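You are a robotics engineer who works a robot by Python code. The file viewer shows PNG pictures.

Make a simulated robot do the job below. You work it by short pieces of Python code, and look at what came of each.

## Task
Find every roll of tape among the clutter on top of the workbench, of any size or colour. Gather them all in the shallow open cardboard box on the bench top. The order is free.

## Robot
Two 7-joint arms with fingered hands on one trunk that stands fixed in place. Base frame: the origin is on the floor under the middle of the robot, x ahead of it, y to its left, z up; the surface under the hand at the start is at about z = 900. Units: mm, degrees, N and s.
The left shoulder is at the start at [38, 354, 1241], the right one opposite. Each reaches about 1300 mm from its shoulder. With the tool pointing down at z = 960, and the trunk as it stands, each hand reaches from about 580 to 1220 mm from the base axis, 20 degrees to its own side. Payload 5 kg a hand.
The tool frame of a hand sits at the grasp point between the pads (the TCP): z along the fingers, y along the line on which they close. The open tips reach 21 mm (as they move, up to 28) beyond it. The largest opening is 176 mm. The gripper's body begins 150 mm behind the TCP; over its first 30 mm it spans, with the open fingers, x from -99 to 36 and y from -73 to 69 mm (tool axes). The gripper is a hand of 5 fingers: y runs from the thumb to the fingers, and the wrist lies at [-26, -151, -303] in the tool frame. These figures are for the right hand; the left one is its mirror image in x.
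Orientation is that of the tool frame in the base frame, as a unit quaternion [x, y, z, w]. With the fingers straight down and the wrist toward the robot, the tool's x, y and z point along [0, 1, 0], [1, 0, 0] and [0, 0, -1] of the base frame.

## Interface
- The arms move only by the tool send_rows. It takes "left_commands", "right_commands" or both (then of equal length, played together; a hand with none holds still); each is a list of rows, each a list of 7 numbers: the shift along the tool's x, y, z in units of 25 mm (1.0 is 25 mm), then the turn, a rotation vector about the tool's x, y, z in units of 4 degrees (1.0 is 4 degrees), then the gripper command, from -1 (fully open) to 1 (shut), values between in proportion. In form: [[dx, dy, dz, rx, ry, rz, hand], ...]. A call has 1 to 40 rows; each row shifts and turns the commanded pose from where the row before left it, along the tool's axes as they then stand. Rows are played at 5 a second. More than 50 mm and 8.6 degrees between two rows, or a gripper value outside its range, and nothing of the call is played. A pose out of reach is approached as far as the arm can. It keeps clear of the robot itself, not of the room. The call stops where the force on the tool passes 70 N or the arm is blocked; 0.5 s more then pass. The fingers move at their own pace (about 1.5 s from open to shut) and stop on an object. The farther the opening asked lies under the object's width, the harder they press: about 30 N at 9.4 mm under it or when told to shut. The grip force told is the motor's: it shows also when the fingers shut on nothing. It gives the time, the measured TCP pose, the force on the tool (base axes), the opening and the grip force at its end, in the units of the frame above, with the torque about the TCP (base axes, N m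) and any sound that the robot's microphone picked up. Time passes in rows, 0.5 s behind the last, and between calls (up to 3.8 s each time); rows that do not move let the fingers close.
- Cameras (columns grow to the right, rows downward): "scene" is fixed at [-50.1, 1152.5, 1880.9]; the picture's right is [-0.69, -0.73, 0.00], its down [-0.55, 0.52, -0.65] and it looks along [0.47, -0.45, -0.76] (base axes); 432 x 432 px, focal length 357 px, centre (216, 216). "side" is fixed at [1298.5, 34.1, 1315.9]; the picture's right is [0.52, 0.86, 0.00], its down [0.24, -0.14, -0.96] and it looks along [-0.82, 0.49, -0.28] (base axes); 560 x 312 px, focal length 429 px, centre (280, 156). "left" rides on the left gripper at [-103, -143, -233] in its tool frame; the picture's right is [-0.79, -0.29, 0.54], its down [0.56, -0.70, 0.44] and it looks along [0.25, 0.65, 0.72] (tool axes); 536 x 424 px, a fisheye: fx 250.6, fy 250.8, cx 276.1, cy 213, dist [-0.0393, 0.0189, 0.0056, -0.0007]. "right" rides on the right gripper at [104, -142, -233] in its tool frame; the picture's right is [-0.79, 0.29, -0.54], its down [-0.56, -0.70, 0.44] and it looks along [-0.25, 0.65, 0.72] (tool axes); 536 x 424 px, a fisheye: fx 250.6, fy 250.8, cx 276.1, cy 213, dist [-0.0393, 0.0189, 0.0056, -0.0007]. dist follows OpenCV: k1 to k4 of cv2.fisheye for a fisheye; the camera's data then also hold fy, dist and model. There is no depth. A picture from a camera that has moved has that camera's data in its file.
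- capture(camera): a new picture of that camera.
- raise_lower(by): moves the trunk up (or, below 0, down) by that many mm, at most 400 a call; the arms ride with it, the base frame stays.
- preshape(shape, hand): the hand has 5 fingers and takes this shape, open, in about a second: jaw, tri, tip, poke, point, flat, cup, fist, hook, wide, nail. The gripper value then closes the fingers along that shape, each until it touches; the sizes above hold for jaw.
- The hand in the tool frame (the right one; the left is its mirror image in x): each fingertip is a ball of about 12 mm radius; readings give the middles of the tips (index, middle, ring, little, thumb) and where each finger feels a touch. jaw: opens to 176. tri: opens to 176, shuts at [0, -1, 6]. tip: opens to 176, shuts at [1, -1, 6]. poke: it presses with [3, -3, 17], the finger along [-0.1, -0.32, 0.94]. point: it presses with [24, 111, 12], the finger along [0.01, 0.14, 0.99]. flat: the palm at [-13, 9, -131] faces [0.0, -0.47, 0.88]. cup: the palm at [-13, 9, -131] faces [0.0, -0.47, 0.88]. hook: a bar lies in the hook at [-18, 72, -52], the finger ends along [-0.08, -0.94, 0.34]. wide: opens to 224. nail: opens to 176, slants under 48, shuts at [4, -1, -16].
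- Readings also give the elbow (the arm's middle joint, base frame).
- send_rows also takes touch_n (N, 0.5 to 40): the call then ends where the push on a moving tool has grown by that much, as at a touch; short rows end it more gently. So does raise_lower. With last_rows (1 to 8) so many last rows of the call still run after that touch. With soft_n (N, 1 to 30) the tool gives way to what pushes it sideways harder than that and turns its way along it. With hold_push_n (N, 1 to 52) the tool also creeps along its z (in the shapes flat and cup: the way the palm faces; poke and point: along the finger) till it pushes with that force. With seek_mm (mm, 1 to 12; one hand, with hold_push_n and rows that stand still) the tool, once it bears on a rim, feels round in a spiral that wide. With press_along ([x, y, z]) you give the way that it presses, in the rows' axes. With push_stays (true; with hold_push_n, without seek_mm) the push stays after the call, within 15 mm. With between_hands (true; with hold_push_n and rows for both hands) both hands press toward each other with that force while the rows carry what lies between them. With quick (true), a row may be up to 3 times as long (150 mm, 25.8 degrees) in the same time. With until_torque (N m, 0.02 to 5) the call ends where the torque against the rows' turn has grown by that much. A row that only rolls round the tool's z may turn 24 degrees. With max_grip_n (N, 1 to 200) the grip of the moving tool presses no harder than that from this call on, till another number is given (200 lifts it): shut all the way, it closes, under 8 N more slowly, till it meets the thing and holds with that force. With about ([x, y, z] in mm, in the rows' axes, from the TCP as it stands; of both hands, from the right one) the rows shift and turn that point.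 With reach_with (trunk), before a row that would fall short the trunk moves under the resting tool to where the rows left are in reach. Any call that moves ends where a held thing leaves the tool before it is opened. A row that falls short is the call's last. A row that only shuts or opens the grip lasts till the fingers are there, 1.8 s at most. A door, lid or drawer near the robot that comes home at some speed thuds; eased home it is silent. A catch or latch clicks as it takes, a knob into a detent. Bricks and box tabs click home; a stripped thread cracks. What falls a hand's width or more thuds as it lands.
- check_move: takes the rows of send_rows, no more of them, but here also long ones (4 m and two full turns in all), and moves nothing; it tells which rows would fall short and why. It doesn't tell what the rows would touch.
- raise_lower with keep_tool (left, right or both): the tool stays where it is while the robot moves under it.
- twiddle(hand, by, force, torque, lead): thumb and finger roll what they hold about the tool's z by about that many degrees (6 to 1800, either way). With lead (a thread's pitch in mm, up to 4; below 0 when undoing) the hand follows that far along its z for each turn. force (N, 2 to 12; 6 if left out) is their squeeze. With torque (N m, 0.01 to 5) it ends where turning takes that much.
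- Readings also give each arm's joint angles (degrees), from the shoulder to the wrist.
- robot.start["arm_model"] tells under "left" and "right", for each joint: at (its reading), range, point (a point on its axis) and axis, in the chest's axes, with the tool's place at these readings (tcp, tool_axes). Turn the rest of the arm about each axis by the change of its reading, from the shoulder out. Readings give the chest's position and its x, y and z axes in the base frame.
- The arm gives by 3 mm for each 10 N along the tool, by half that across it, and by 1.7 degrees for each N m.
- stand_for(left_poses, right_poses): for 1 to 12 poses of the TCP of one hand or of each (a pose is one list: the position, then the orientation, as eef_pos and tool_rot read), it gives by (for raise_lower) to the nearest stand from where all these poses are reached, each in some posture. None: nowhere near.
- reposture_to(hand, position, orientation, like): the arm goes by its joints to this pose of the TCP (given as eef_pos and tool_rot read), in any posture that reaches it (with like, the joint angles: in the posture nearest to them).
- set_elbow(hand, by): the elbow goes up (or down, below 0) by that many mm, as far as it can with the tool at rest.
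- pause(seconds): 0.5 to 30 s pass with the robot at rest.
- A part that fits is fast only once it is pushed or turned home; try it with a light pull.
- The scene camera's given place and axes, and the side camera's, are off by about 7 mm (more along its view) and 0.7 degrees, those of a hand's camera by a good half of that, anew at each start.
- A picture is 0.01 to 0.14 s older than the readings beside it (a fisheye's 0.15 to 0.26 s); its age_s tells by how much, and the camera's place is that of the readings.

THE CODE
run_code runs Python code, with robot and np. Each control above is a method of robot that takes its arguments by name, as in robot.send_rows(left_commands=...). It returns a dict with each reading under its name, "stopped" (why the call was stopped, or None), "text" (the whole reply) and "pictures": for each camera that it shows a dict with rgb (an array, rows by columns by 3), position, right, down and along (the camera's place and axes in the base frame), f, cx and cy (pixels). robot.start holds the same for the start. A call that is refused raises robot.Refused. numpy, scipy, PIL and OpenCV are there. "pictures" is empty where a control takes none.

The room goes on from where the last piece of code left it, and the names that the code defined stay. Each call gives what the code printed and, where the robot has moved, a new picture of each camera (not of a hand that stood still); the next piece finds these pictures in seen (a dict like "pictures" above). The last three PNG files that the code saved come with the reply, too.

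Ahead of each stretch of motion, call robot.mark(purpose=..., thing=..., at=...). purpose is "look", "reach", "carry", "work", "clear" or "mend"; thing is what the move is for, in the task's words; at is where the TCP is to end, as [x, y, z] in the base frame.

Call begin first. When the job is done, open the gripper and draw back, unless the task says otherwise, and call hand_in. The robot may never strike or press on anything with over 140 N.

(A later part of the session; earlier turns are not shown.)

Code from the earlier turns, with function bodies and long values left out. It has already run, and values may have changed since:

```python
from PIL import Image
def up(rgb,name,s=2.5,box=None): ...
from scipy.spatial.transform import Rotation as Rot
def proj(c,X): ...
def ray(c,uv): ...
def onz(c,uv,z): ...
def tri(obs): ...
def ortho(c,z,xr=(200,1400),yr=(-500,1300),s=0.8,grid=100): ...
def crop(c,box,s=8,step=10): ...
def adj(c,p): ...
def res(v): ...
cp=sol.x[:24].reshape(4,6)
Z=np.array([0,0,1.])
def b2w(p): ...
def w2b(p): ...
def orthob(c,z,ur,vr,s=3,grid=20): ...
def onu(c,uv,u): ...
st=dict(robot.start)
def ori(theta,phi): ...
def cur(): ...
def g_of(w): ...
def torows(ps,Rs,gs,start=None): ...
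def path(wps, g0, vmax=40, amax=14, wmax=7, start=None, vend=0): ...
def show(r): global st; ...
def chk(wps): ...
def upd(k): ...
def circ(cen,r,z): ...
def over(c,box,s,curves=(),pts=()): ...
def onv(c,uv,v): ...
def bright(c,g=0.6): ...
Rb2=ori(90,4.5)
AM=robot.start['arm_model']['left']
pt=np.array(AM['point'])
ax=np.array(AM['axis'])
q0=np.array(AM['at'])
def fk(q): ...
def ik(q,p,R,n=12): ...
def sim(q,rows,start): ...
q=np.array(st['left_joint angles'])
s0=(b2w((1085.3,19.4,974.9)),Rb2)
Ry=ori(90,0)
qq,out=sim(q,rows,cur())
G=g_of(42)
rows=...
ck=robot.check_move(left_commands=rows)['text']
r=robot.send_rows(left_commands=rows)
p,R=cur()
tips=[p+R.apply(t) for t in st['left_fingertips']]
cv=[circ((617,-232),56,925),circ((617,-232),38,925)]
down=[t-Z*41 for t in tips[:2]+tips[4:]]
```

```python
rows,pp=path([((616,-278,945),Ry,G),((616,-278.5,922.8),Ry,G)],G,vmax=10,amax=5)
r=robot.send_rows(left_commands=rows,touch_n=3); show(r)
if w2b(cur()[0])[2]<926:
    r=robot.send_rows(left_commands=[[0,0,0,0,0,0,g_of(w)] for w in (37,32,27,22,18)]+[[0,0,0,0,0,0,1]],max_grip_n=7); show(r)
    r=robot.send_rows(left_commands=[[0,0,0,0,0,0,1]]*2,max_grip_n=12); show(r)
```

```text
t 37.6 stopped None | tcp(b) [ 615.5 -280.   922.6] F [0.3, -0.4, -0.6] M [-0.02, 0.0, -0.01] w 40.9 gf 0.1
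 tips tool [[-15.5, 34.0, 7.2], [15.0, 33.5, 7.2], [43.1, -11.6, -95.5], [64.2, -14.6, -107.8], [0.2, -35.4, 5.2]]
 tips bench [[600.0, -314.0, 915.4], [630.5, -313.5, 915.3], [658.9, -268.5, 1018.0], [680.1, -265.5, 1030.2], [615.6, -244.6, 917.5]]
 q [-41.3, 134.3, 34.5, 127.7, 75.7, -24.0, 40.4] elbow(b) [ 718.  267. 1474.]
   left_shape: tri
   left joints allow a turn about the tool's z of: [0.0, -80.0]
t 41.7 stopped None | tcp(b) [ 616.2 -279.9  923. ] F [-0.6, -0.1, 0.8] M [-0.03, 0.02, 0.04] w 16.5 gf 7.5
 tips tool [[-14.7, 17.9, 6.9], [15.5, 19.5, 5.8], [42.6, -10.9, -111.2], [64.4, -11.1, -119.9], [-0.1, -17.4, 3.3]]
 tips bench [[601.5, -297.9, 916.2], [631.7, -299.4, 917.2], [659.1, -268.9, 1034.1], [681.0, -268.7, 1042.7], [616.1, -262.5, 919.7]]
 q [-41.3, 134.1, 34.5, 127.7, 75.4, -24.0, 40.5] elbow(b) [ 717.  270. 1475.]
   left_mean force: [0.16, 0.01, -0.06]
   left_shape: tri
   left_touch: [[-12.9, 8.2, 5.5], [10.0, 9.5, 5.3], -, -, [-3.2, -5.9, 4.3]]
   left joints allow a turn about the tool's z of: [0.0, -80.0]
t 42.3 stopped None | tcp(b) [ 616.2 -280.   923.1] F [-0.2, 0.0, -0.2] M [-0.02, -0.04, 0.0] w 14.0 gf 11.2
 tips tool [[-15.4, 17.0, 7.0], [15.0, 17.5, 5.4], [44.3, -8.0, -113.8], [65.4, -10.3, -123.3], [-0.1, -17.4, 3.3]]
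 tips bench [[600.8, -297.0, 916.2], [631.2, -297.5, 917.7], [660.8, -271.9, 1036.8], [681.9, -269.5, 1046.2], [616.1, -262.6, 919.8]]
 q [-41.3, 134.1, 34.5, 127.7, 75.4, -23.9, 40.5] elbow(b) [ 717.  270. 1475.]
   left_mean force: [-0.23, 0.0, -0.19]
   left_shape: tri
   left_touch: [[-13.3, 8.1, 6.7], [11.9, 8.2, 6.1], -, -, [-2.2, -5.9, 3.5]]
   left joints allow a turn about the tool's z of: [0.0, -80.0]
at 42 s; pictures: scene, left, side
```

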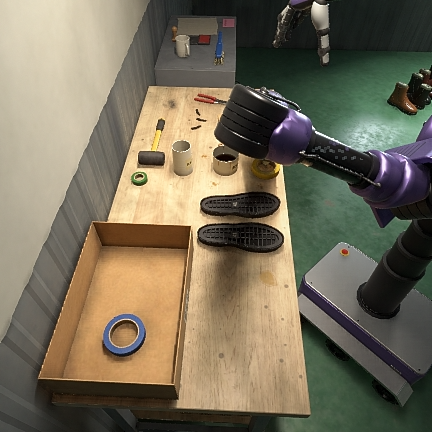

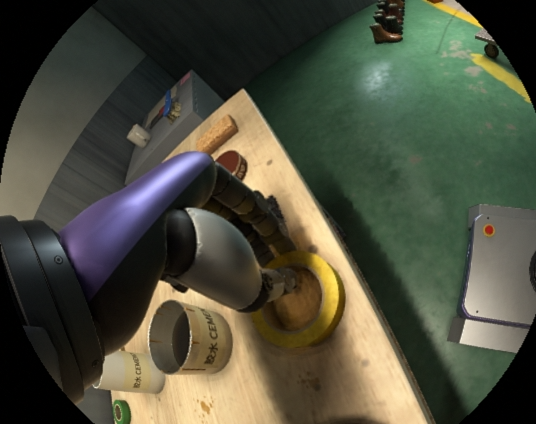

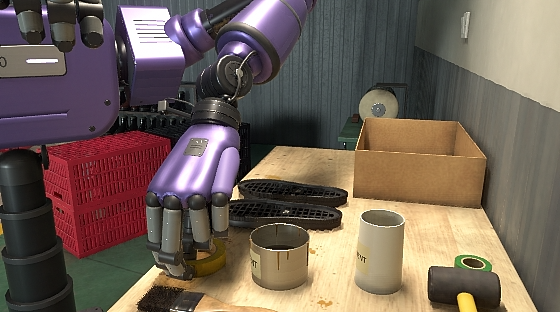

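```python
robot.mark(purpose='carry',thing='yellow roll of tape',at=b2w((980,282,926)).round().tolist())
rows,pp=path([((616,-278,975),Ry,1),((665,-185,1065),Ry,1),((850,80,1103),Ry,1),((950,225,1095),Ry,1),((978,278,1030),Ry,1),((980,282,945),Ry,1)],1,vmax=36,amax=6)
ck=robot.check_move(left_commands=rows)['text']; print(len(rows),ck)
qq,out=sim(st['left_joint angles'],rows,cur())
for o in out[::3]+out[-1:]: print(o)
assert ck.startswith('every row') and min(o[1][2] for o in out)>1050
r=robot.send_rows(left_commands=rows); show(r)
if not r['stopped']:
    rows,pp=path([((980,282,921),Ry,1)],1,vmax=4,amax=4,vend=3)
    r=robot.send_rows(left_commands=rows,touch_n=3); show(r)
```

```text
31 every row is in reach
left fingertips at the last pose, as now bent (base frame): [[494.0, 870.0, 938.0], [516.0, 891.0, 939.0], [518.0, 930.0, 1059.0], [531.0, 946.0, 1068.0], [479.0, 906.0, 941.0]]
([616.0, -280.0, 927.0], [717.0, 255.0, 1476.0], [-42.0, 136.0, 34.0, 125.0, 79.0, -22.0, 37.0])
([616.0, -278.0, 972.0], [703.0, 272.0, 1499.0], [-37.0, 135.0, 34.0, 125.0, 90.0, -24.0, 29.0])
([641.0, -228.0, 1042.0], [691.0, 362.0, 1484.0], [-29.0, 126.0, 35.0, 126.0, 105.0, -34.0, 13.0])
([691.0, -144.0, 1076.0], [679.0, 466.0, 1412.0], [-20.0, 112.0, 33.0, 125.0, 110.0, -47.0, -1.0])
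([750.0, -59.0, 1093.0], [663.0, 533.0, 1314.0], [-12.0, 98.0, 31.0, 121.0, 111.0, -63.0, -11.0])
([811.0, 26.0, 1101.0], [649.0, 556.0, 1219.0], [-6.0, 86.0, 33.0, 114.0, 109.0, -78.0, -20.0])
([872.0, 111.0, 1103.0], [639.0, 560.0, 1165.0], [-4.0, 79.0, 39.0, 105.0, 107.0, -90.0, -30.0])
([932.0, 197.0, 1098.0], [635.0, 560.0, 1149.0], [-4.0, 77.0, 43.0, 94.0, 105.0, -98.0, -41.0])
([975.0, 272.0, 1050.0], [626.0, 561.0, 1122.0], [-5.0, 74.0, 45.0, 85.0, 101.0, -102.0, -52.0])
([980.0, 282.0, 973.0], [608.0, 561.0, 1079.0], [-7.0, 68.0, 44.0, 85.0, 97.0, -99.0, -56.0])
([980.0, 282.0, 945.0], [601.0, 561.0, 1065.0], [-8.0, 67.0, 43.0, 85.0, 96.0, -98.0, -58.0])
([980.0, 282.0, 945.0], [601.0, 561.0, 1065.0], [-8.0, 67.0, 43.0, 85.0, 96.0, -98.0, -58.0])
t 49.7 stopped None | tcp(b) [980.6 283.5 944.1] F [-0.4, 0.2, -0.9] M [-0.01, -0.09, 0.01] w 11.9 gf 12.5
 tips tool [[-15.4, 17.0, 7.0], [15.8, 17.8, 5.7], [44.3, -8.0, -113.8], [65.4, -10.3, -123.3], [-0.4, -18.0, 4.7]]
 tips bench [[965.3, 266.5, 937.2], [996.5, 265.8, 938.4], [1025.2, 291.8, 1057.8], [1046.3, 294.2, 1067.2], [980.1, 301.5, 939.4]]
 q [-11.3, 66.3, 47.6, 86.3, 97.0, -98.5, -57.5] elbow(b) [ 589.  573. 1063.]
   left_shape: tri
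   left_touch: [[-13.3, 7.1, 8.1], [13.4, 8.0, 6.6], -, -, [-2.0, -6.6, 4.3]]
   left joints allow a turn about the tool's z of: [120.0, -250.0]
t 51.8 stopped stopped in row 7 (left hand): the force on the tool changed by as much as was asked; the commanded pose now lies on the row's line, as far along as the tool got | tcp(b) [978.4 282.9 925.5] F [0.6, 0.3, 0.1] M [0.01, 0.01, 0.01] w 12.0 gf 12.1
 tips tool [[-15.4, 17.0, 7.0], [15.8, 17.8, 5.7], [44.3, -8.0, -113.8], [65.4, -10.3, -123.3], [-0.5, -19.0, 4.1]]
 tips bench [[963.1, 265.9, 918.6], [994.3, 265.2, 919.8], [1023.0, 291.2, 1039.2], [1044.1, 293.6, 1048.6], [977.9, 301.9, 921.4]]
 q [-11.6, 65.1, 47.0, 86.5, 96.2, -97.7, -58.4] elbow(b) [ 585.  570. 1055.]
   left_shape: tri
   left_touch: [[-13.0, 7.5, 6.6], [12.7, 7.7, 5.8], -, -, [-2.5, -6.6, 4.0]]
   left joints allow a turn about the tool's z of: [30.0, -250.0]
   stopped in row 7 (left hand): the force on the tool changed by as much as was asked; the commanded pose now lies on the row's line, as far along as the tool got
at 52 s; pictures: scene, left, side
```

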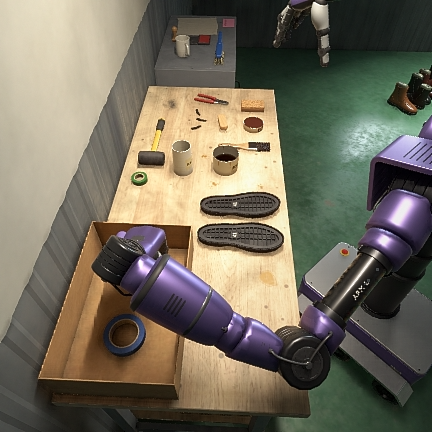

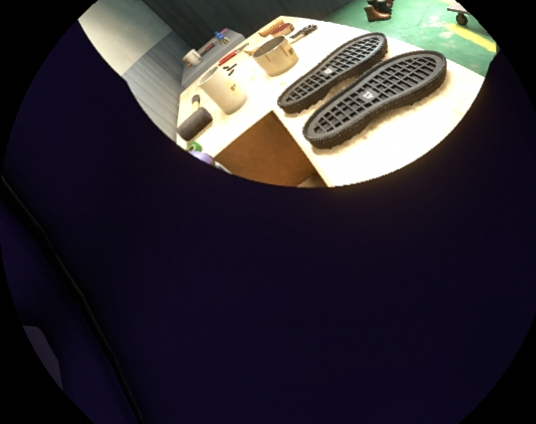

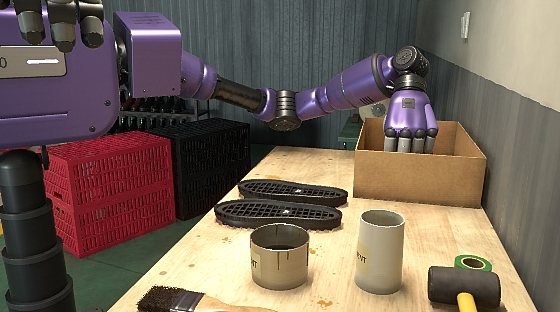

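```python
robot.mark(purpose='clear',thing='yellow roll of tape',at=b2w((980,282,1000)).round().tolist())
r=robot.send_rows(left_commands=[[0,0,0,0,0,0,G]]); show(r)
Rg=ori(98,13)*Rot.from_rotvec([np.radians(-1.5),0,0])
print('thumb-side drop',(Rg.apply([0,-42,0])[2]).round(1))
robot.mark(purpose='reach',thing='green roll of tape',at=b2w((1115,-148,923)).round().tolist())
rows,pp=path([((980,282,1000),Ry,G),((1000,235,1085),ori(91,3),G),((1050,50,1098),ori(95,10),g_of(120)),((1095,-125,1035),Rg,-1)],G,vmax=42,amax=9)
ck=robot.check_move(left_commands=rows)['text']; print(len(rows),ck)
qq,out=sim(st['left_joint angles'],rows,cur())
for o in out[::3]+out[-1:]: print(o)
assert ck.startswith('every row') and min(o[1][2] for o in out)>1040
r=robot.send_rows(left_commands=rows); show(r)
r=robot.preshape(shape='tip',hand='left'); show(r)
rows,pp=path([((1110,-147,990),Rg,g_of(90)),((1113,-148,962),Rg,g_of(73))],-1,vmax=14,amax=6)
r=robot.send_rows(left_commands=rows); show(r)
```

```text
t 53.3 stopped None | tcp(b) [978.9 282.7 925.3] F [0.2, 0.5, -0.4] M [0.01, 0.01, -0.01] w 40.0 gf 0.1
 tips tool [[-14.7, 32.5, 7.2], [15.7, 34.2, 6.9], [43.7, -11.1, -101.3], [62.6, -16.1, -111.1], [-0.7, -35.8, 6.5]]
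 tips bench [[964.3, 250.1, 918.2], [994.7, 248.5, 918.5], [1022.7, 294.1, 1026.5], [1041.6, 299.2, 1036.3], [978.1, 318.5, 918.7]]
 q [-11.6, 65.1, 47.0, 86.4, 96.2, -97.6, -58.5] elbow(b) [ 585.  570. 1055.]
   left_mean force: [-0.06, 0.13, 0.11]
   left_shape: tri
   left joints allow a turn about the tool's z of: [30.0, -250.0]
thumb-side drop -1.1
18 every row is in reach
left fingertips at the last pose, as now bent (base frame): [[871.0, 649.0, 1025.0], [896.0, 666.0, 1032.0], [870.0, 706.0, 1142.0], [880.0, 720.0, 1156.0], [842.0, 712.0, 1028.0]]
([979.0, 283.0, 931.0], [596.0, 567.0, 1064.0], [-10.0, 67.0, 44.0, 85.0, 97.0, -96.0, -58.0])
([980.0, 282.0, 1000.0], [613.0, 567.0, 1099.0], [-9.0, 71.0, 46.0, 84.0, 100.0, -99.0, -55.0])
([1006.0, 216.0, 1088.0], [645.0, 560.0, 1193.0], [-5.0, 83.0, 37.0, 83.0, 108.0, -92.0, -53.0])
([1038.0, 95.0, 1097.0], [667.0, 525.0, 1325.0], [-14.0, 100.0, 26.0, 83.0, 124.0, -70.0, -57.0])
([1069.0, -25.0, 1084.0], [703.0, 434.0, 1397.0], [-31.0, 114.0, 30.0, 78.0, 137.0, -57.0, -64.0])
([1091.0, -109.0, 1045.0], [731.0, 361.0, 1399.0], [-44.0, 121.0, 36.0, 72.0, 143.0, -51.0, -69.0])
([1095.0, -125.0, 1035.0], [737.0, 345.0, 1396.0], [-47.0, 122.0, 37.0, 71.0, 145.0, -50.0, -70.0])
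t 57.4 stopped None | tcp(b) [1093.8 -128.4 1033.9] F [0.4, -0.3, -0.3] M [0.07, -0.04, 0.05] w 169.0 gf 0.0
 tips tool [[-15.2, 98.2, 6.8], [14.7, 97.2, 7.3], [44.3, -12.5, -96.8], [64.1, -13.5, -107.6], [0.5, -94.7, 6.4]]
 tips bench [[1065.8, -223.6, 1025.5], [1094.9, -227.0, 1031.5], [1117.7, -117.8, 1137.8], [1134.6, -119.1, 1152.7], [1109.8, -35.2, 1026.3]]
 q [-46.0, 119.5, 39.7, 73.9, 139.6, -50.4, -66.5] elbow(b) [ 734.  363. 1391.]
   left_shape: tri
   left joints allow a turn about the tool's z of: [60.0, -50.0]
t 58.3 stopped None | tcp(b) [1092.3 -127.1 1031.2] F [-0.2, -0.1, 0.3] M [-0.01, -0.01, 0.01] w 160.8 gf 0.1
 tips tool [[-0.4, 99.2, 5.0], [15.6, -5.7, -74.3], [44.3, -12.5, -96.8], [64.1, -13.5, -107.6], [1.0, -102.1, 4.0]]
 tips bench [[1077.9, -225.4, 1028.2], [1091.9, -119.8, 1107.0], [1115.6, -116.0, 1135.2], [1132.5, -117.3, 1150.2], [1109.7, -26.6, 1025.5]]
 q [-45.9, 119.2, 39.7, 74.3, 139.4, -50.0, -66.5] elbow(b) [ 731.  370. 1391.]
   left_shape: tip
t 60.5 stopped None | tcp(b) [1115.  -146.5  964.7] F [-0.6, -0.3, 0.2] M [0.03, 0.01, 0.01] w 77.5 gf 10.4
 tips tool [[-0.9, 48.6, 7.4], [16.4, -7.1, -83.4], [44.3, -12.5, -96.8], [64.1, -13.5, -107.6], [-0.1, -55.7, 4.7]]
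 tips bench [[1108.6, -194.9, 958.8], [1113.8, -136.6, 1049.4], [1138.7, -134.2, 1068.5], [1155.6, -135.2, 1083.4], [1124.0, -91.7, 958.4]]
 q [-54.1, 121.6, 41.0, 69.9, 144.8, -45.8, -72.2] elbow(b) [ 747.  336. 1362.]
   left_shape: tip
   left joints allow a turn about the tool's z of: [40.0, -50.0]
at 61 s; pictures: scene, left, side
```

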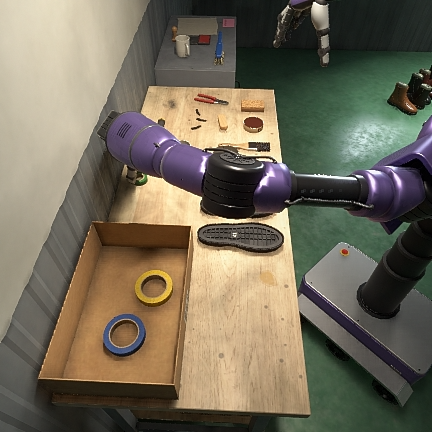

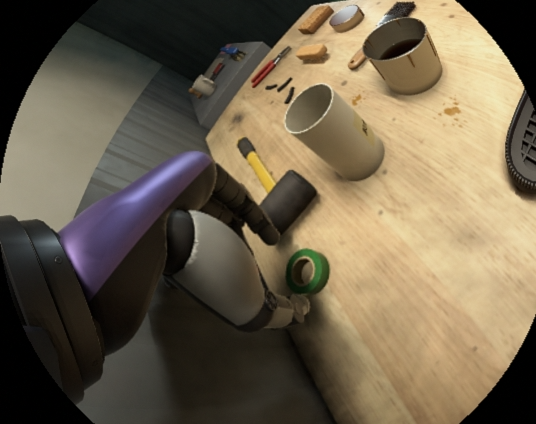

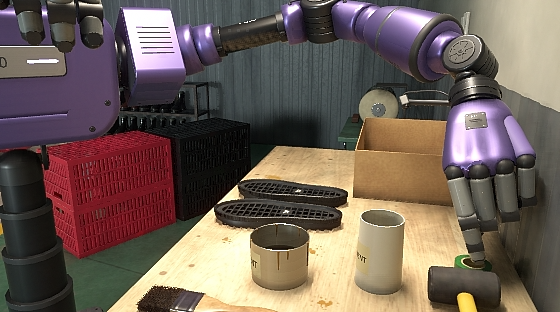

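```python
p,R=cur(); tips=[p+R.apply(t) for t in st['left_fingertips']]
print(np.degrees((Rg.inv()*R).as_rotvec()))
cv=[circ((1116,-149),29.5,919),circ((1116,-149),16,919),circ((1116,-149),29.5,901)]
cl=robot.capture(camera='left')['pictures']['left']; cs=adj(robot.capture(camera='side')['pictures']['side'],cp[2])
wall=[np.array([b2w((1200,v,z)) for z in (900,1400)]) for v in(-220,-190,-150)]
Image.fromarray(over(bright(cs),(410,100,560,312),5,cv+wall,tips)).save('a.png')
Image.fromarray(over(bright(cl),(240,160,350,340),7,cv,tips)).save('b.png')
Image.fromarray(np.hstack([orthob(bright(cl),919,(1040,1200),(-250,-70),4,10),orthob(bright(cl),901,(1040,1200),(-250,-70),4,10)])).save('c.png')
```

```text
[-0.26094287 -0.14905654 -0.03601354]
at 61 s; pictures: a.png, b.png, c.png
```

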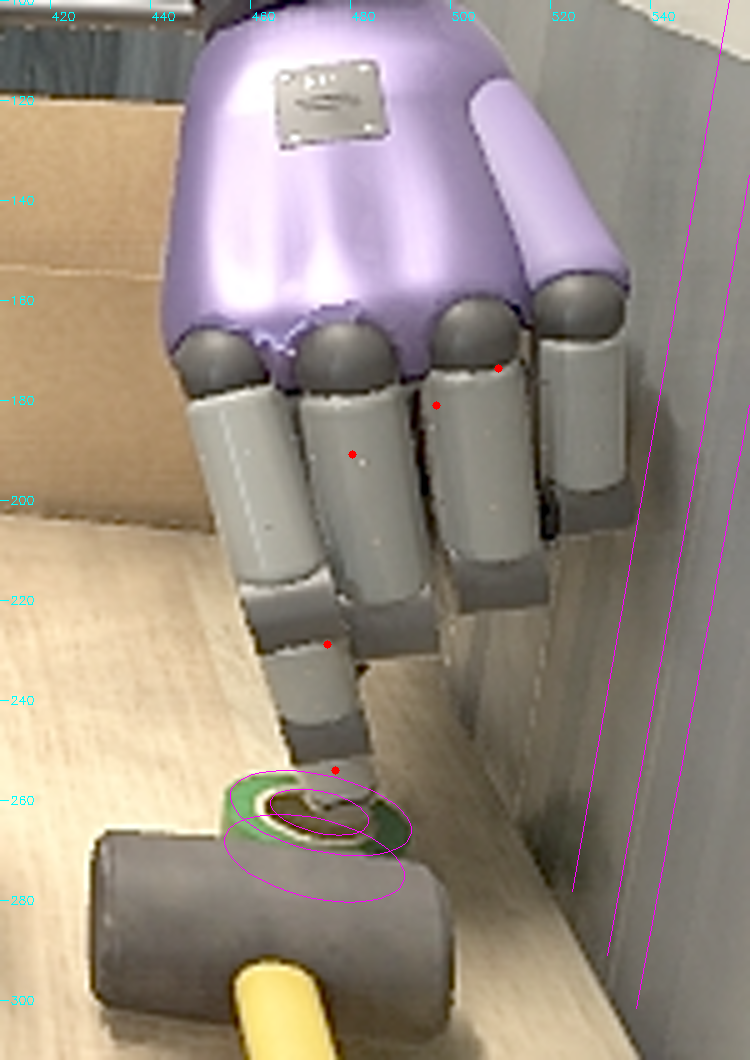

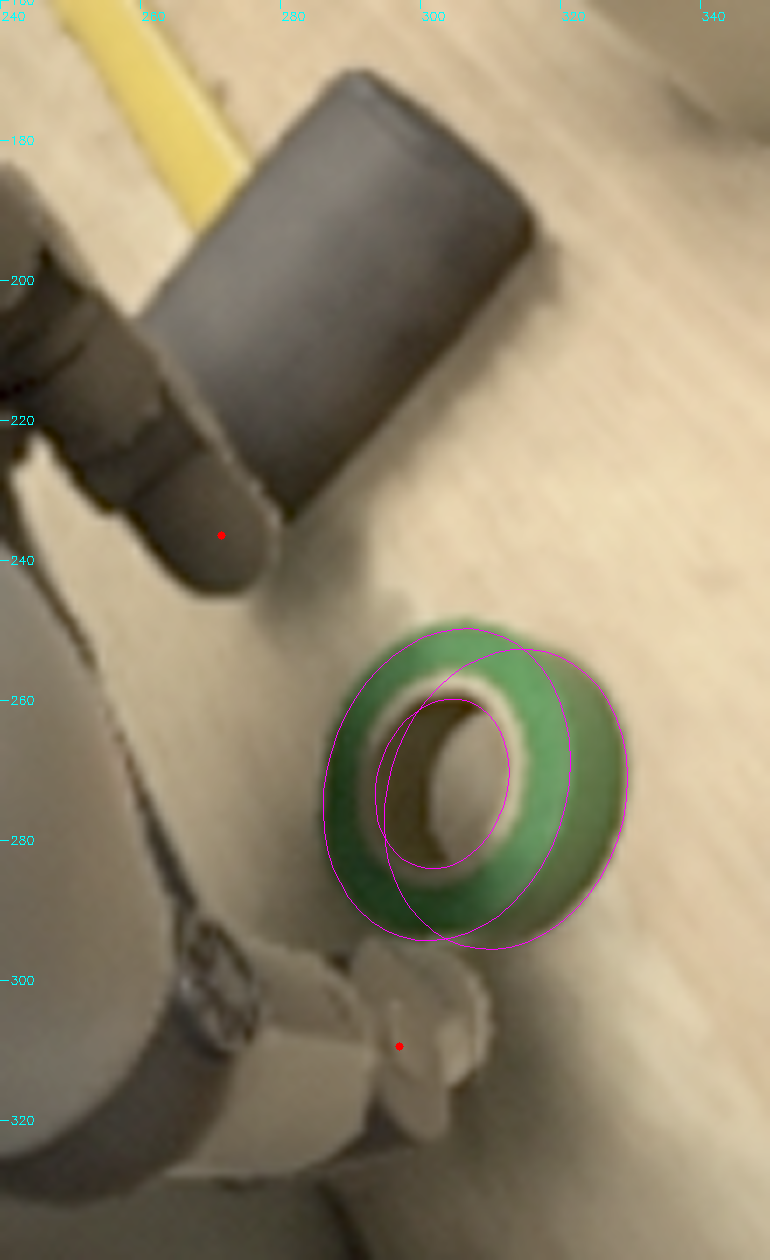

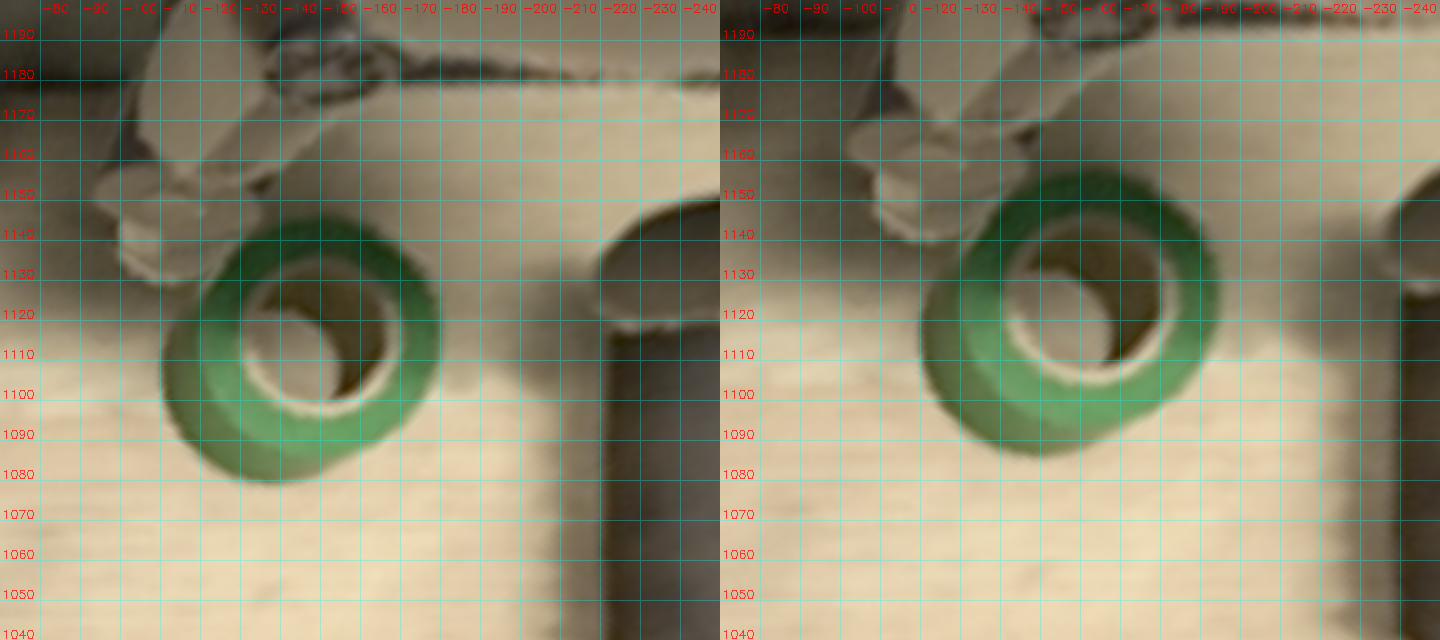

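```python
G2=g_of(73)
rows,pp=path([((1114.5,-148.5,945),Rg,G2),((1114.5,-149,919.5),Rg,G2)],G2,vmax=4.5,amax=4,vend=2)
r=robot.send_rows(left_commands=rows,touch_n=2.5); show(r)
p,R=cur(); tips=[p+R.apply(t) for t in st['left_fingertips']]
Image.fromarray(over(bright(upd('left')),(220,160,350,340),6,cv,tips)).save('b.png')
```

```text
t 63.4 stopped stopped in row 11 (left hand): the force on the tool changed by as much as was asked; the commanded pose now lies on the row's line, as far along as the tool got | tcp(b) [1112.4 -150.2  924.4] F [-0.7, 0.7, 0.3] M [-0.05, -0.03, 0.0] w 68.8 gf 0.1
 tips tool [[0.1, 48.1, 7.2], [16.4, -7.1, -83.4], [44.3, -12.5, -96.8], [64.1, -13.5, -107.6], [0.1, -51.4, 4.4]]
 tips bench [[1107.6, -198.3, 918.8], [1110.6, -140.3, 1009.1], [1135.3, -137.6, 1028.4], [1152.1, -138.5, 1043.4], [1120.5, -99.6, 918.6]]
 q [-57.4, 121.3, 41.7, 70.8, 144.6, -42.2, -72.9] elbow(b) [ 755.  332. 1350.]
   left_shape: tip
   left_touch: [[2.5, 69.6, -28.2], -, -, -, -]
   left joints allow a turn about the tool's z of: [30.0, -50.0]
   stopped in row 11 (left hand): the force on the tool changed by as much as was asked; the commanded pose now lies on the row's line, as far along as the tool got
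at 63 s; pictures: scene, left, side, b.png
```

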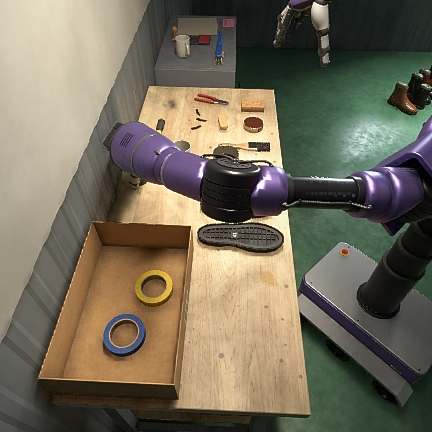

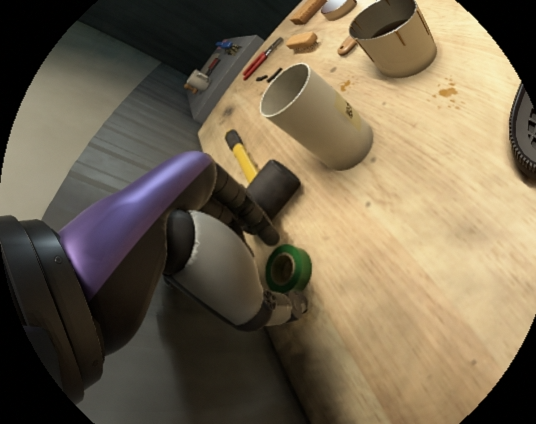

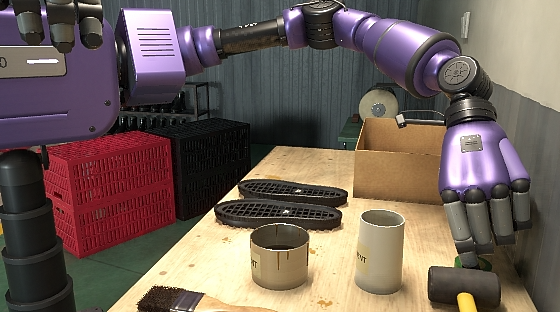

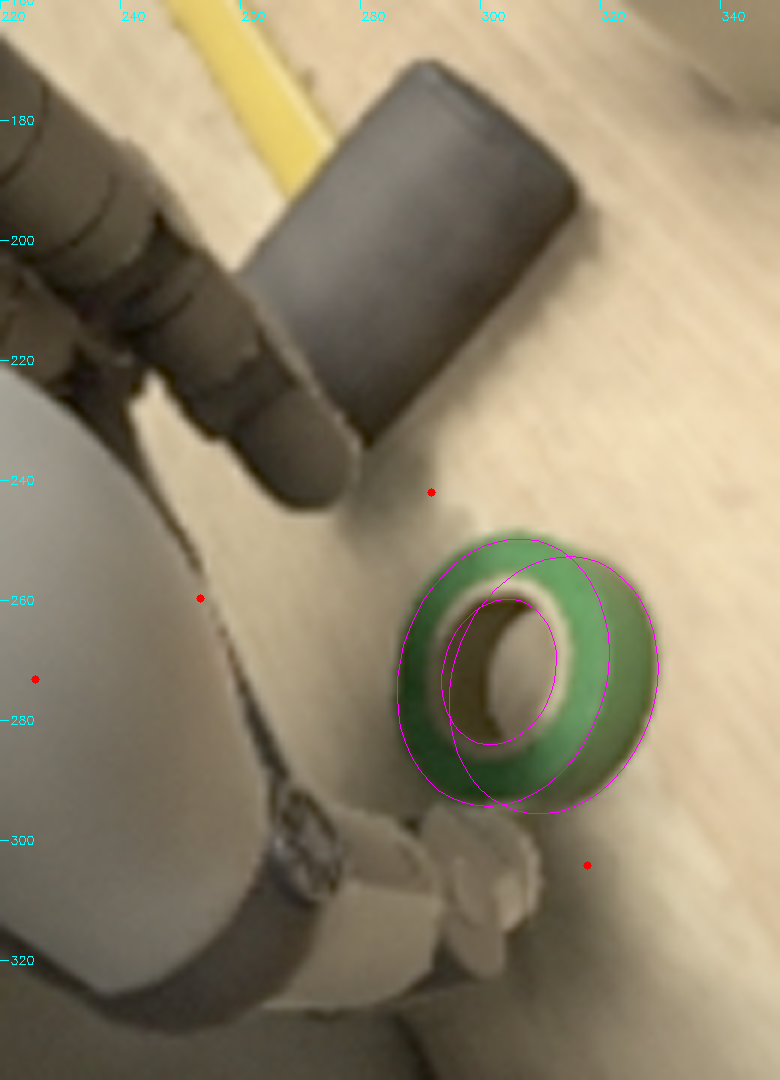

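```python
G3=g_of(68)
rows=torows([b2w((1113.5,-148,924.4)),b2w((1114.3,-147.3,923.6)),b2w((1114.5,-147.3,922.4)),b2w((1114.5,-147.3,921.2)),b2w((1114.5,-147.3,920))],[Rg]*5,[G3]*5)
r=robot.send_rows(left_commands=rows,touch_n=3); show(r)
p,R=cur(); tips=[p+R.apply(t) for t in st['left_fingertips']]
cl=robot.capture(camera='left')['pictures']['left']
Image.fromarray(over(bright(cl),(220,160,350,340),6,cv,tips)).save('b.png')
```

```text
t 64.8 stopped stopped in row 4 (left hand): the force on the tool changed by as much as was asked; the commanded pose now lies on the row's line, as far along as the tool got | tcp(b) [1113.  -147.1  923.5] F [-0.4, -0.9, 2.2] M [0.05, 0.05, 0.0] w 64.6 gf 0.0
 tips tool [[0.2, 46.1, 7.5], [16.4, -7.1, -83.4], [44.3, -12.5, -96.8], [64.1, -13.5, -107.6], [1.1, -46.3, 5.2]]
 tips bench [[1108.0, -193.1, 917.1], [1111.6, -138.0, 1008.3], [1136.4, -135.9, 1027.5], [1153.3, -137.1, 1042.4], [1122.0, -101.7, 917.8]]
 q [-57.8, 121.6, 42.0, 69.9, 144.7, -43.4, -73.6] elbow(b) [ 755.  327. 1348.]
   left_shape: tip
   left_touch: [-, -, -, -, [-5.9, -54.3, 20.9]]
   left joints allow a turn about the tool's z of: [30.0, -50.0]
   stopped in row 4 (left hand): the force on the tool changed by as much as was asked; the commanded pose now lies on the row's line, as far along as the tool got
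at 65 s; pictures: scene, left, side, b.png
```

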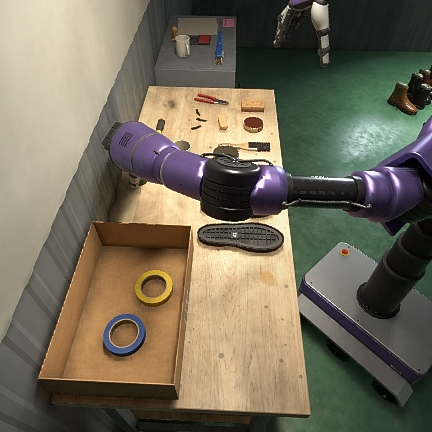

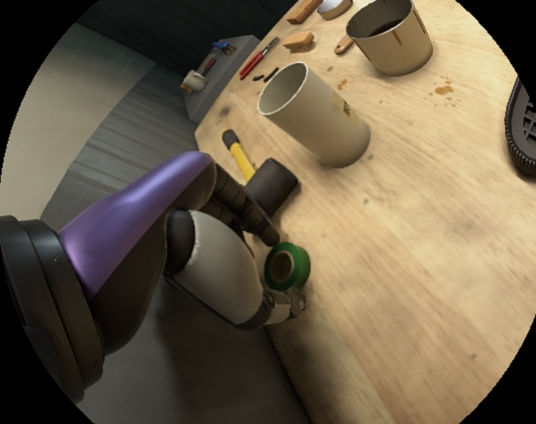

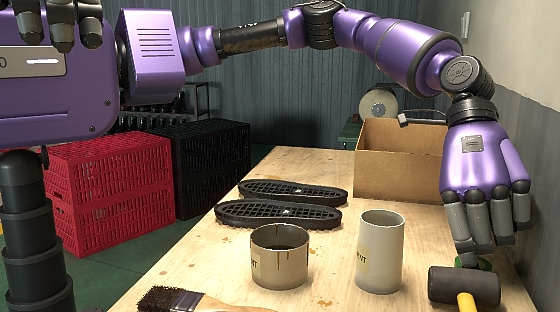

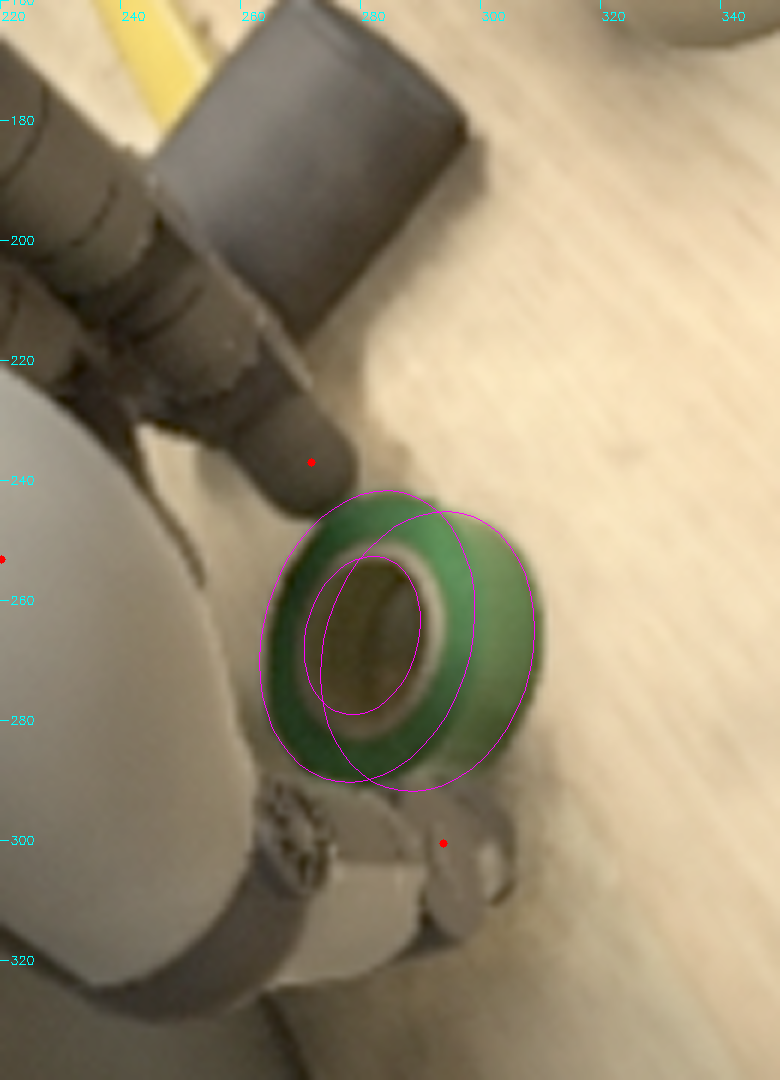

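```python
r=robot.send_rows(left_commands=[[0,0,0,0,0,0,g_of(w)] for w in (64,61,58,55)]+[[0,0,0,0,0,0,1]],max_grip_n=5); show(r)
p,R=cur(); tips=[p+R.apply(t) for t in st['left_fingertips']]
cl=robot.capture(camera='left')['pictures']['left']
Image.fromarray(over(bright(cl),(220,160,350,340),6,cv,tips)).save('b.png')
```

```text
t 66.4 stopped None | tcp(b) [1115.  -146.1  922.2] F [-1.4, 1.5, 1.3] M [0.1, 0.02, -0.01] w 58.3 gf 4.6
 tips tool [[-0.4, 41.6, 6.8], [15.0, -7.3, -98.1], [43.0, -11.3, -109.3], [63.3, -10.9, -119.3], [0.3, -40.3, 5.0]]
 tips bench [[1109.9, -187.5, 916.1], [1109.1, -136.3, 1021.1], [1134.2, -135.7, 1038.2], [1151.6, -138.5, 1052.4], [1122.3, -106.5, 916.8]]
 q [-57.9, 121.6, 42.0, 69.7, 144.7, -43.6, -73.7] elbow(b) [ 755.  327. 1348.]
   left_mean force: [-0.57, 0.41, 2.1]
   left_shape: tip
   left_touch: [[-1.9, 31.8, 5.3], -, -, -, [-2.3, -36.1, 11.1]]
   left joints allow a turn about the tool's z of: [30.0, -50.0]
at 66 s; pictures: scene, left, side, b.png
```

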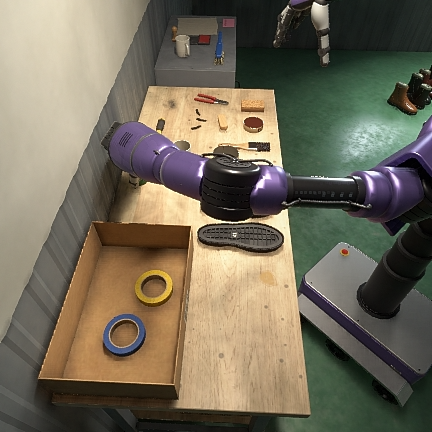

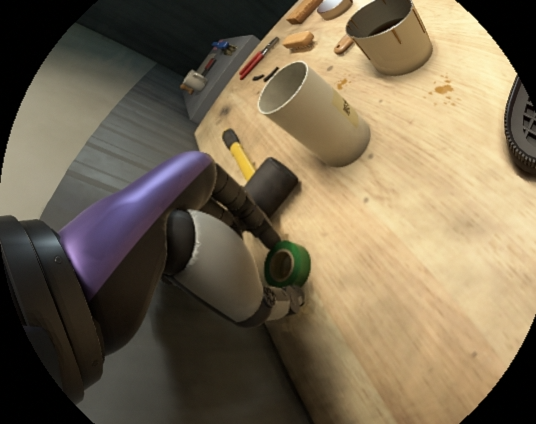

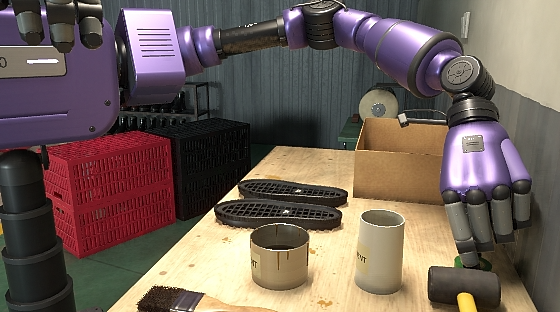

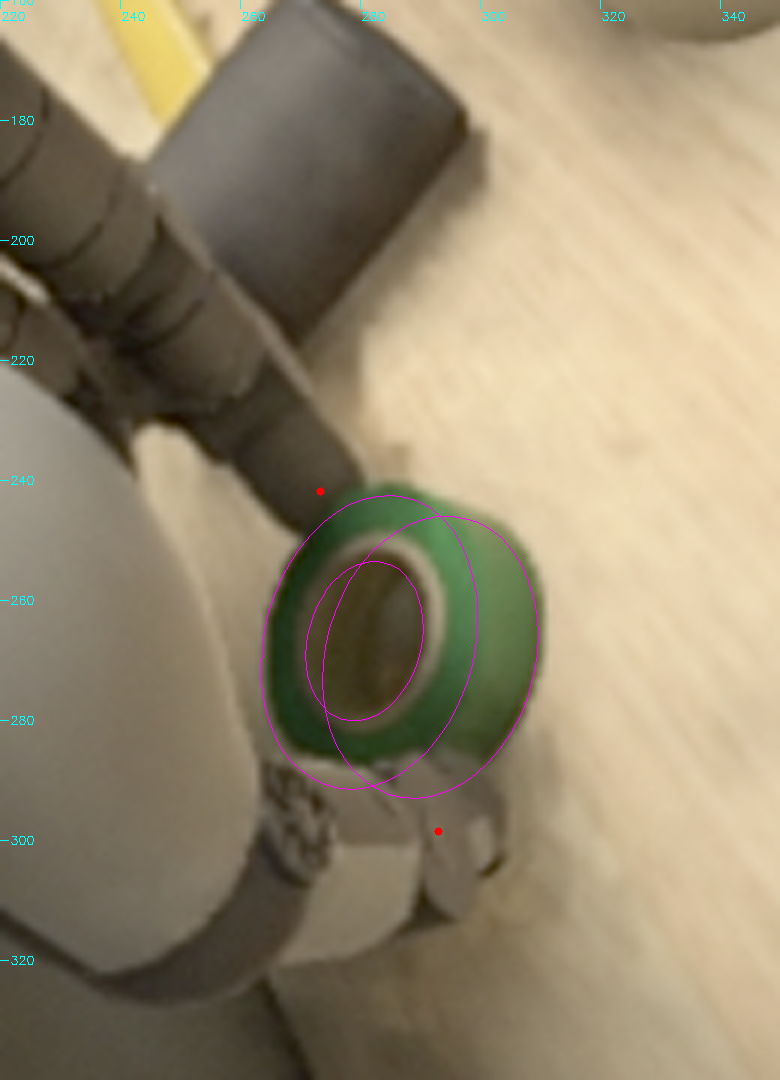

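```python
robot.mark(purpose='carry',thing='green roll of tape',at=b2w((1085,315,926)).round().tolist())
rows,pp=path([((1114,-146,936),Rg,1),((1108,-140,962),Rg,1)],1,vmax=9,amax=3)
r=robot.send_rows(left_commands=rows,max_grip_n=6); show(r)
p,R=cur(); tips=[p+R.apply(t) for t in st['left_fingertips']]
cl=robot.capture(camera='left')['pictures']['left']
Image.fromarray(over(bright(cl),(220,160,350,340),5,[],tips)).save('b.png')
cs=adj(robot.capture(camera='side')['pictures']['side'],cp[2])
Image.fromarray(over(bright(cs),(420,190,540,300),6,[],tips)).save('a.png')
Image.fromarray(orthob(adj(robot.capture(camera='scene')['pictures']['scene'],cp[3]),927,(860,1205),(160,640),2)).save('c.png')
```

```text
t 69.2 stopped None | tcp(b) [1108.7 -138.8  962.1] F [-0.1, -0.5, 0.3] M [-0.03, 0.0, -0.02] w 58.3 gf 6.3
 tips tool [[-0.9, 42.5, 7.0], [15.4, -4.7, -101.6], [44.0, -8.1, -113.9], [64.9, -9.2, -122.8], [1.5, -40.8, 5.2]]
 tips bench [[1103.0, -181.1, 956.3], [1102.2, -130.2, 1064.4], [1127.6, -130.1, 1082.7], [1146.0, -131.4, 1096.0], [1117.3, -99.0, 956.2]]
 q [-53.7, 120.2, 41.6, 71.4, 142.9, -45.8, -71.4] elbow(b) [ 748.  347. 1362.]
   left_shape: tip
   left_touch: [[-2.3, 32.1, 5.6], -, -, -, [0.0, -28.6, 5.2]]
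   left joints allow a turn about the tool's z of: [40.0, -50.0]
at 69 s; pictures: scene, left, side, b.png, a.png, c.png
```

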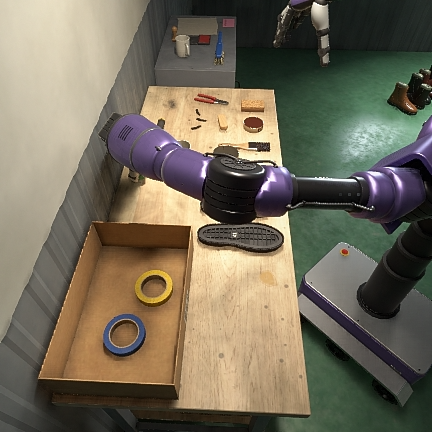

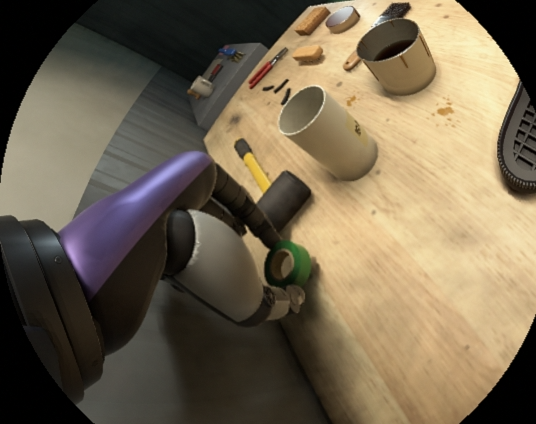

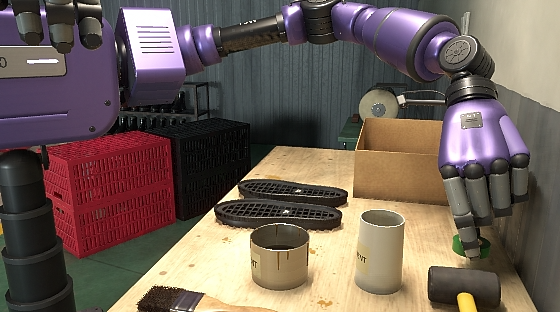

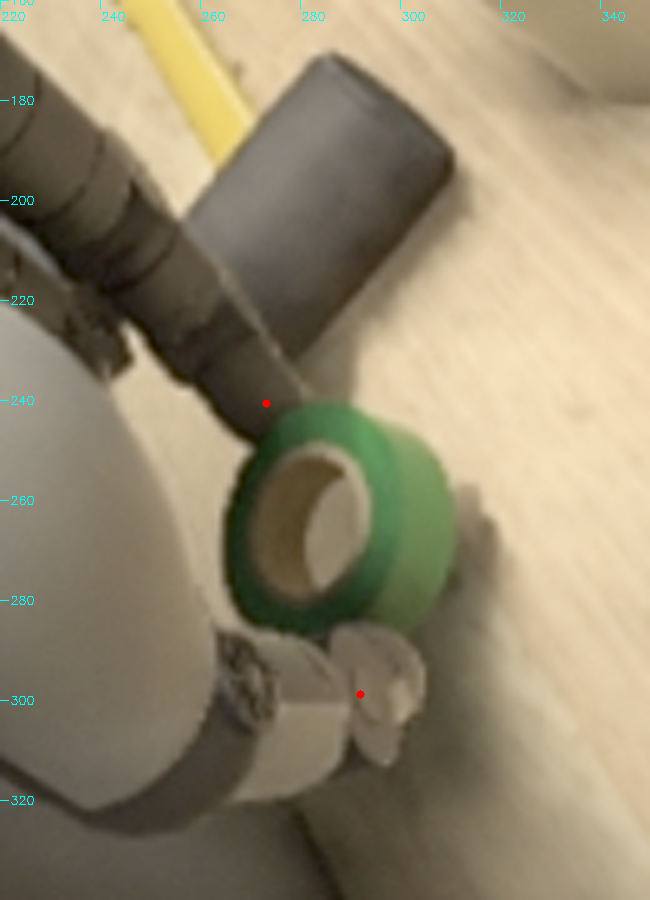

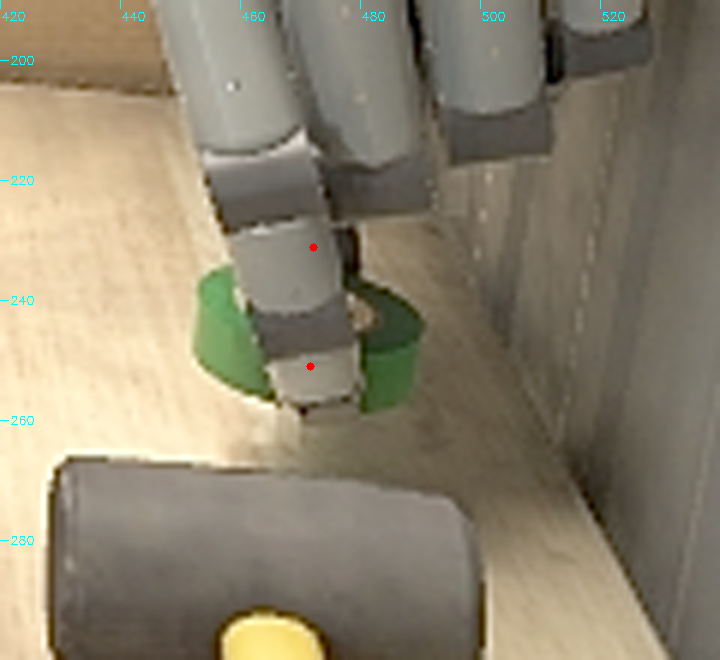

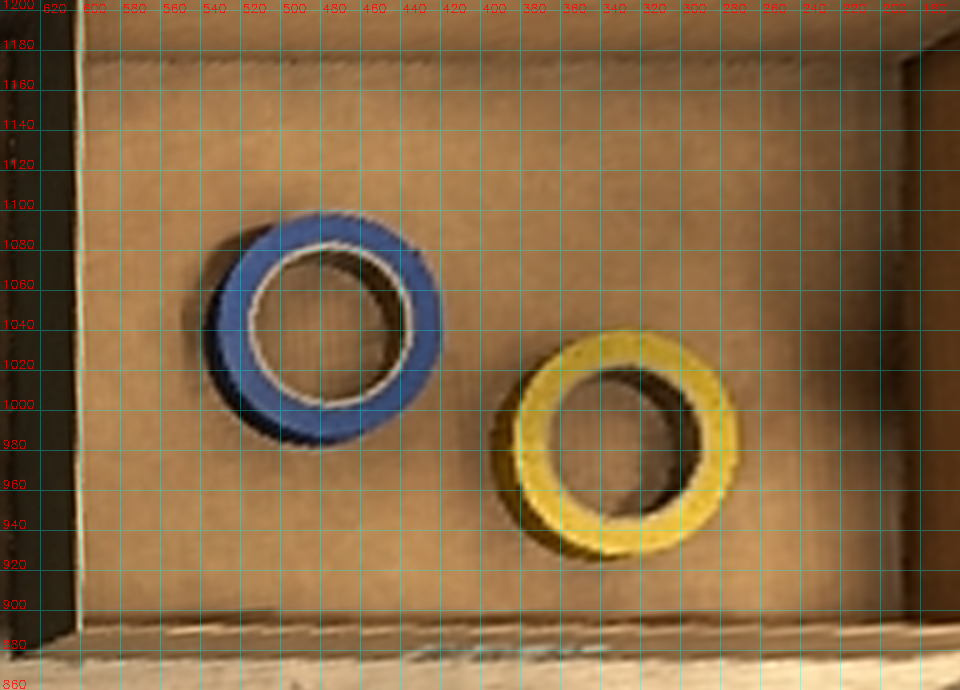

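```python
rows,pp=path([((1095,-90,1040),Rg,1),((1086,50,1098),Rg,1),((1084,235,1092),Rg,1),((1085,302,1025),Rg,1),((1085,305,945),Rg,1)],1,vmax=32,amax=6)
ck=robot.check_move(left_commands=rows)['text']; print(len(rows),ck)
qq,out=sim(st['left_joint angles'],rows,cur())
for o in out[::3]+out[-1:]: print(o)
assert ck.startswith('every row') and min(o[1][2] for o in out)>1050
r=robot.send_rows(left_commands=rows); show(r)
if not r['stopped']:
    rows,pp=path([((1085,305,921),Rg,1)],1,vmax=3.5,amax=4,vend=2.5)
    r=robot.send_rows(left_commands=rows,touch_n=2.5); show(r)
```

```text
25 every row is in reach
left fingertips at the last pose, as now bent (base frame): [[578.0, 948.0, 939.0], [541.0, 981.0, 1047.0], [559.0, 1000.0, 1065.0], [573.0, 1012.0, 1079.0], [529.0, 1015.0, 939.0]]
([1108.0, -138.0, 965.0], [752.0, 327.0, 1356.0], [-57.0, 122.0, 43.0, 68.0, 145.0, -47.0, -73.0])
([1101.0, -119.0, 1005.0], [742.0, 350.0, 1372.0], [-51.0, 120.0, 41.0, 70.0, 142.0, -49.0, -70.0])
([1091.0, -56.0, 1064.0], [720.0, 406.0, 1381.0], [-41.0, 115.0, 38.0, 73.0, 138.0, -56.0, -68.0])
([1086.0, 31.0, 1097.0], [696.0, 467.0, 1361.0], [-32.0, 108.0, 36.0, 75.0, 133.0, -63.0, -68.0])
([1085.0, 124.0, 1097.0], [674.0, 519.0, 1314.0], [-23.0, 99.0, 35.0, 75.0, 126.0, -72.0, -70.0])
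([1084.0, 217.0, 1093.0], [656.0, 550.0, 1258.0], [-16.0, 91.0, 37.0, 73.0, 118.0, -82.0, -72.0])
([1085.0, 293.0, 1048.0], [641.0, 565.0, 1198.0], [-13.0, 83.0, 41.0, 70.0, 110.0, -89.0, -78.0])
([1085.0, 305.0, 973.0], [629.0, 571.0, 1160.0], [-14.0, 79.0, 39.0, 70.0, 108.0, -86.0, -81.0])
([1085.0, 305.0, 945.0], [625.0, 572.0, 1149.0], [-14.0, 78.0, 37.0, 71.0, 108.0, -84.0, -82.0])
([1085.0, 305.0, 945.0], [625.0, 572.0, 1149.0], [-14.0, 78.0, 37.0, 71.0, 108.0, -84.0, -82.0])
t 75.4 stopped None | tcp(b) [1084.4  302.1  945.2] F [0.3, 0.4, -2.1] M [0.03, 0.02, 0.01] w 58.3 gf 5.6
 tips tool [[-0.9, 42.5, 7.0], [15.4, -4.7, -101.6], [44.0, -8.1, -113.9], [64.9, -9.2, -122.8], [1.5, -40.8, 5.2]]
 tips bench [[1079.0, 259.8, 939.1], [1077.6, 310.2, 1047.5], [1103.0, 310.4, 1065.9], [1121.4, 309.2, 1079.2], [1092.8, 342.0, 939.5]]
 q [-15.3, 75.0, 42.8, 73.3, 105.3, -86.9, -80.9] elbow(b) [ 618.  577. 1131.]
   left_shape: tip
   left_touch: [[-1.3, 31.8, 5.7], -, -, -, [-0.3, -28.3, 6.1]]
   left joints allow a turn about the tool's z of: [100.0, -180.0]
t 77.5 stopped stopped in row 8 (left hand): the force on the tool changed by as much as was asked; the commanded pose now lies on the row's line, as far along as the tool got | tcp(b) [1083.3  306.7  927.1] F [-0.1, 0.6, 0.8] M [0.02, 0.05, -0.02] w 58.3 gf 6.2
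 tips tool [[-0.9, 42.5, 7.0], [15.4, -4.7, -101.6], [44.0, -8.1, -113.9], [64.9, -9.2, -122.8], [1.5, -40.8, 5.2]]
 tips bench [[1077.9, 264.4, 921.0], [1076.5, 314.8, 1029.4], [1101.9, 315.0, 1047.8], [1120.3, 313.8, 1061.1], [1091.7, 346.6, 921.4]]
 q [-15.4, 74.0, 42.1, 72.9, 104.9, -86.2, -82.2] elbow(b) [ 614.  577. 1118.]
   left_shape: tip
   left_touch: [[-1.5, 32.6, 6.3], -, -, -, [-0.2, -31.5, 7.1]]
   left joints allow a turn about the tool's z of: [100.0, -180.0]
   stopped in row 8 (left hand): the force on the tool changed by as much as was asked; the commanded pose now lies on the row's line, as far along as the tool got
at 78 s; pictures: scene, left, side
```

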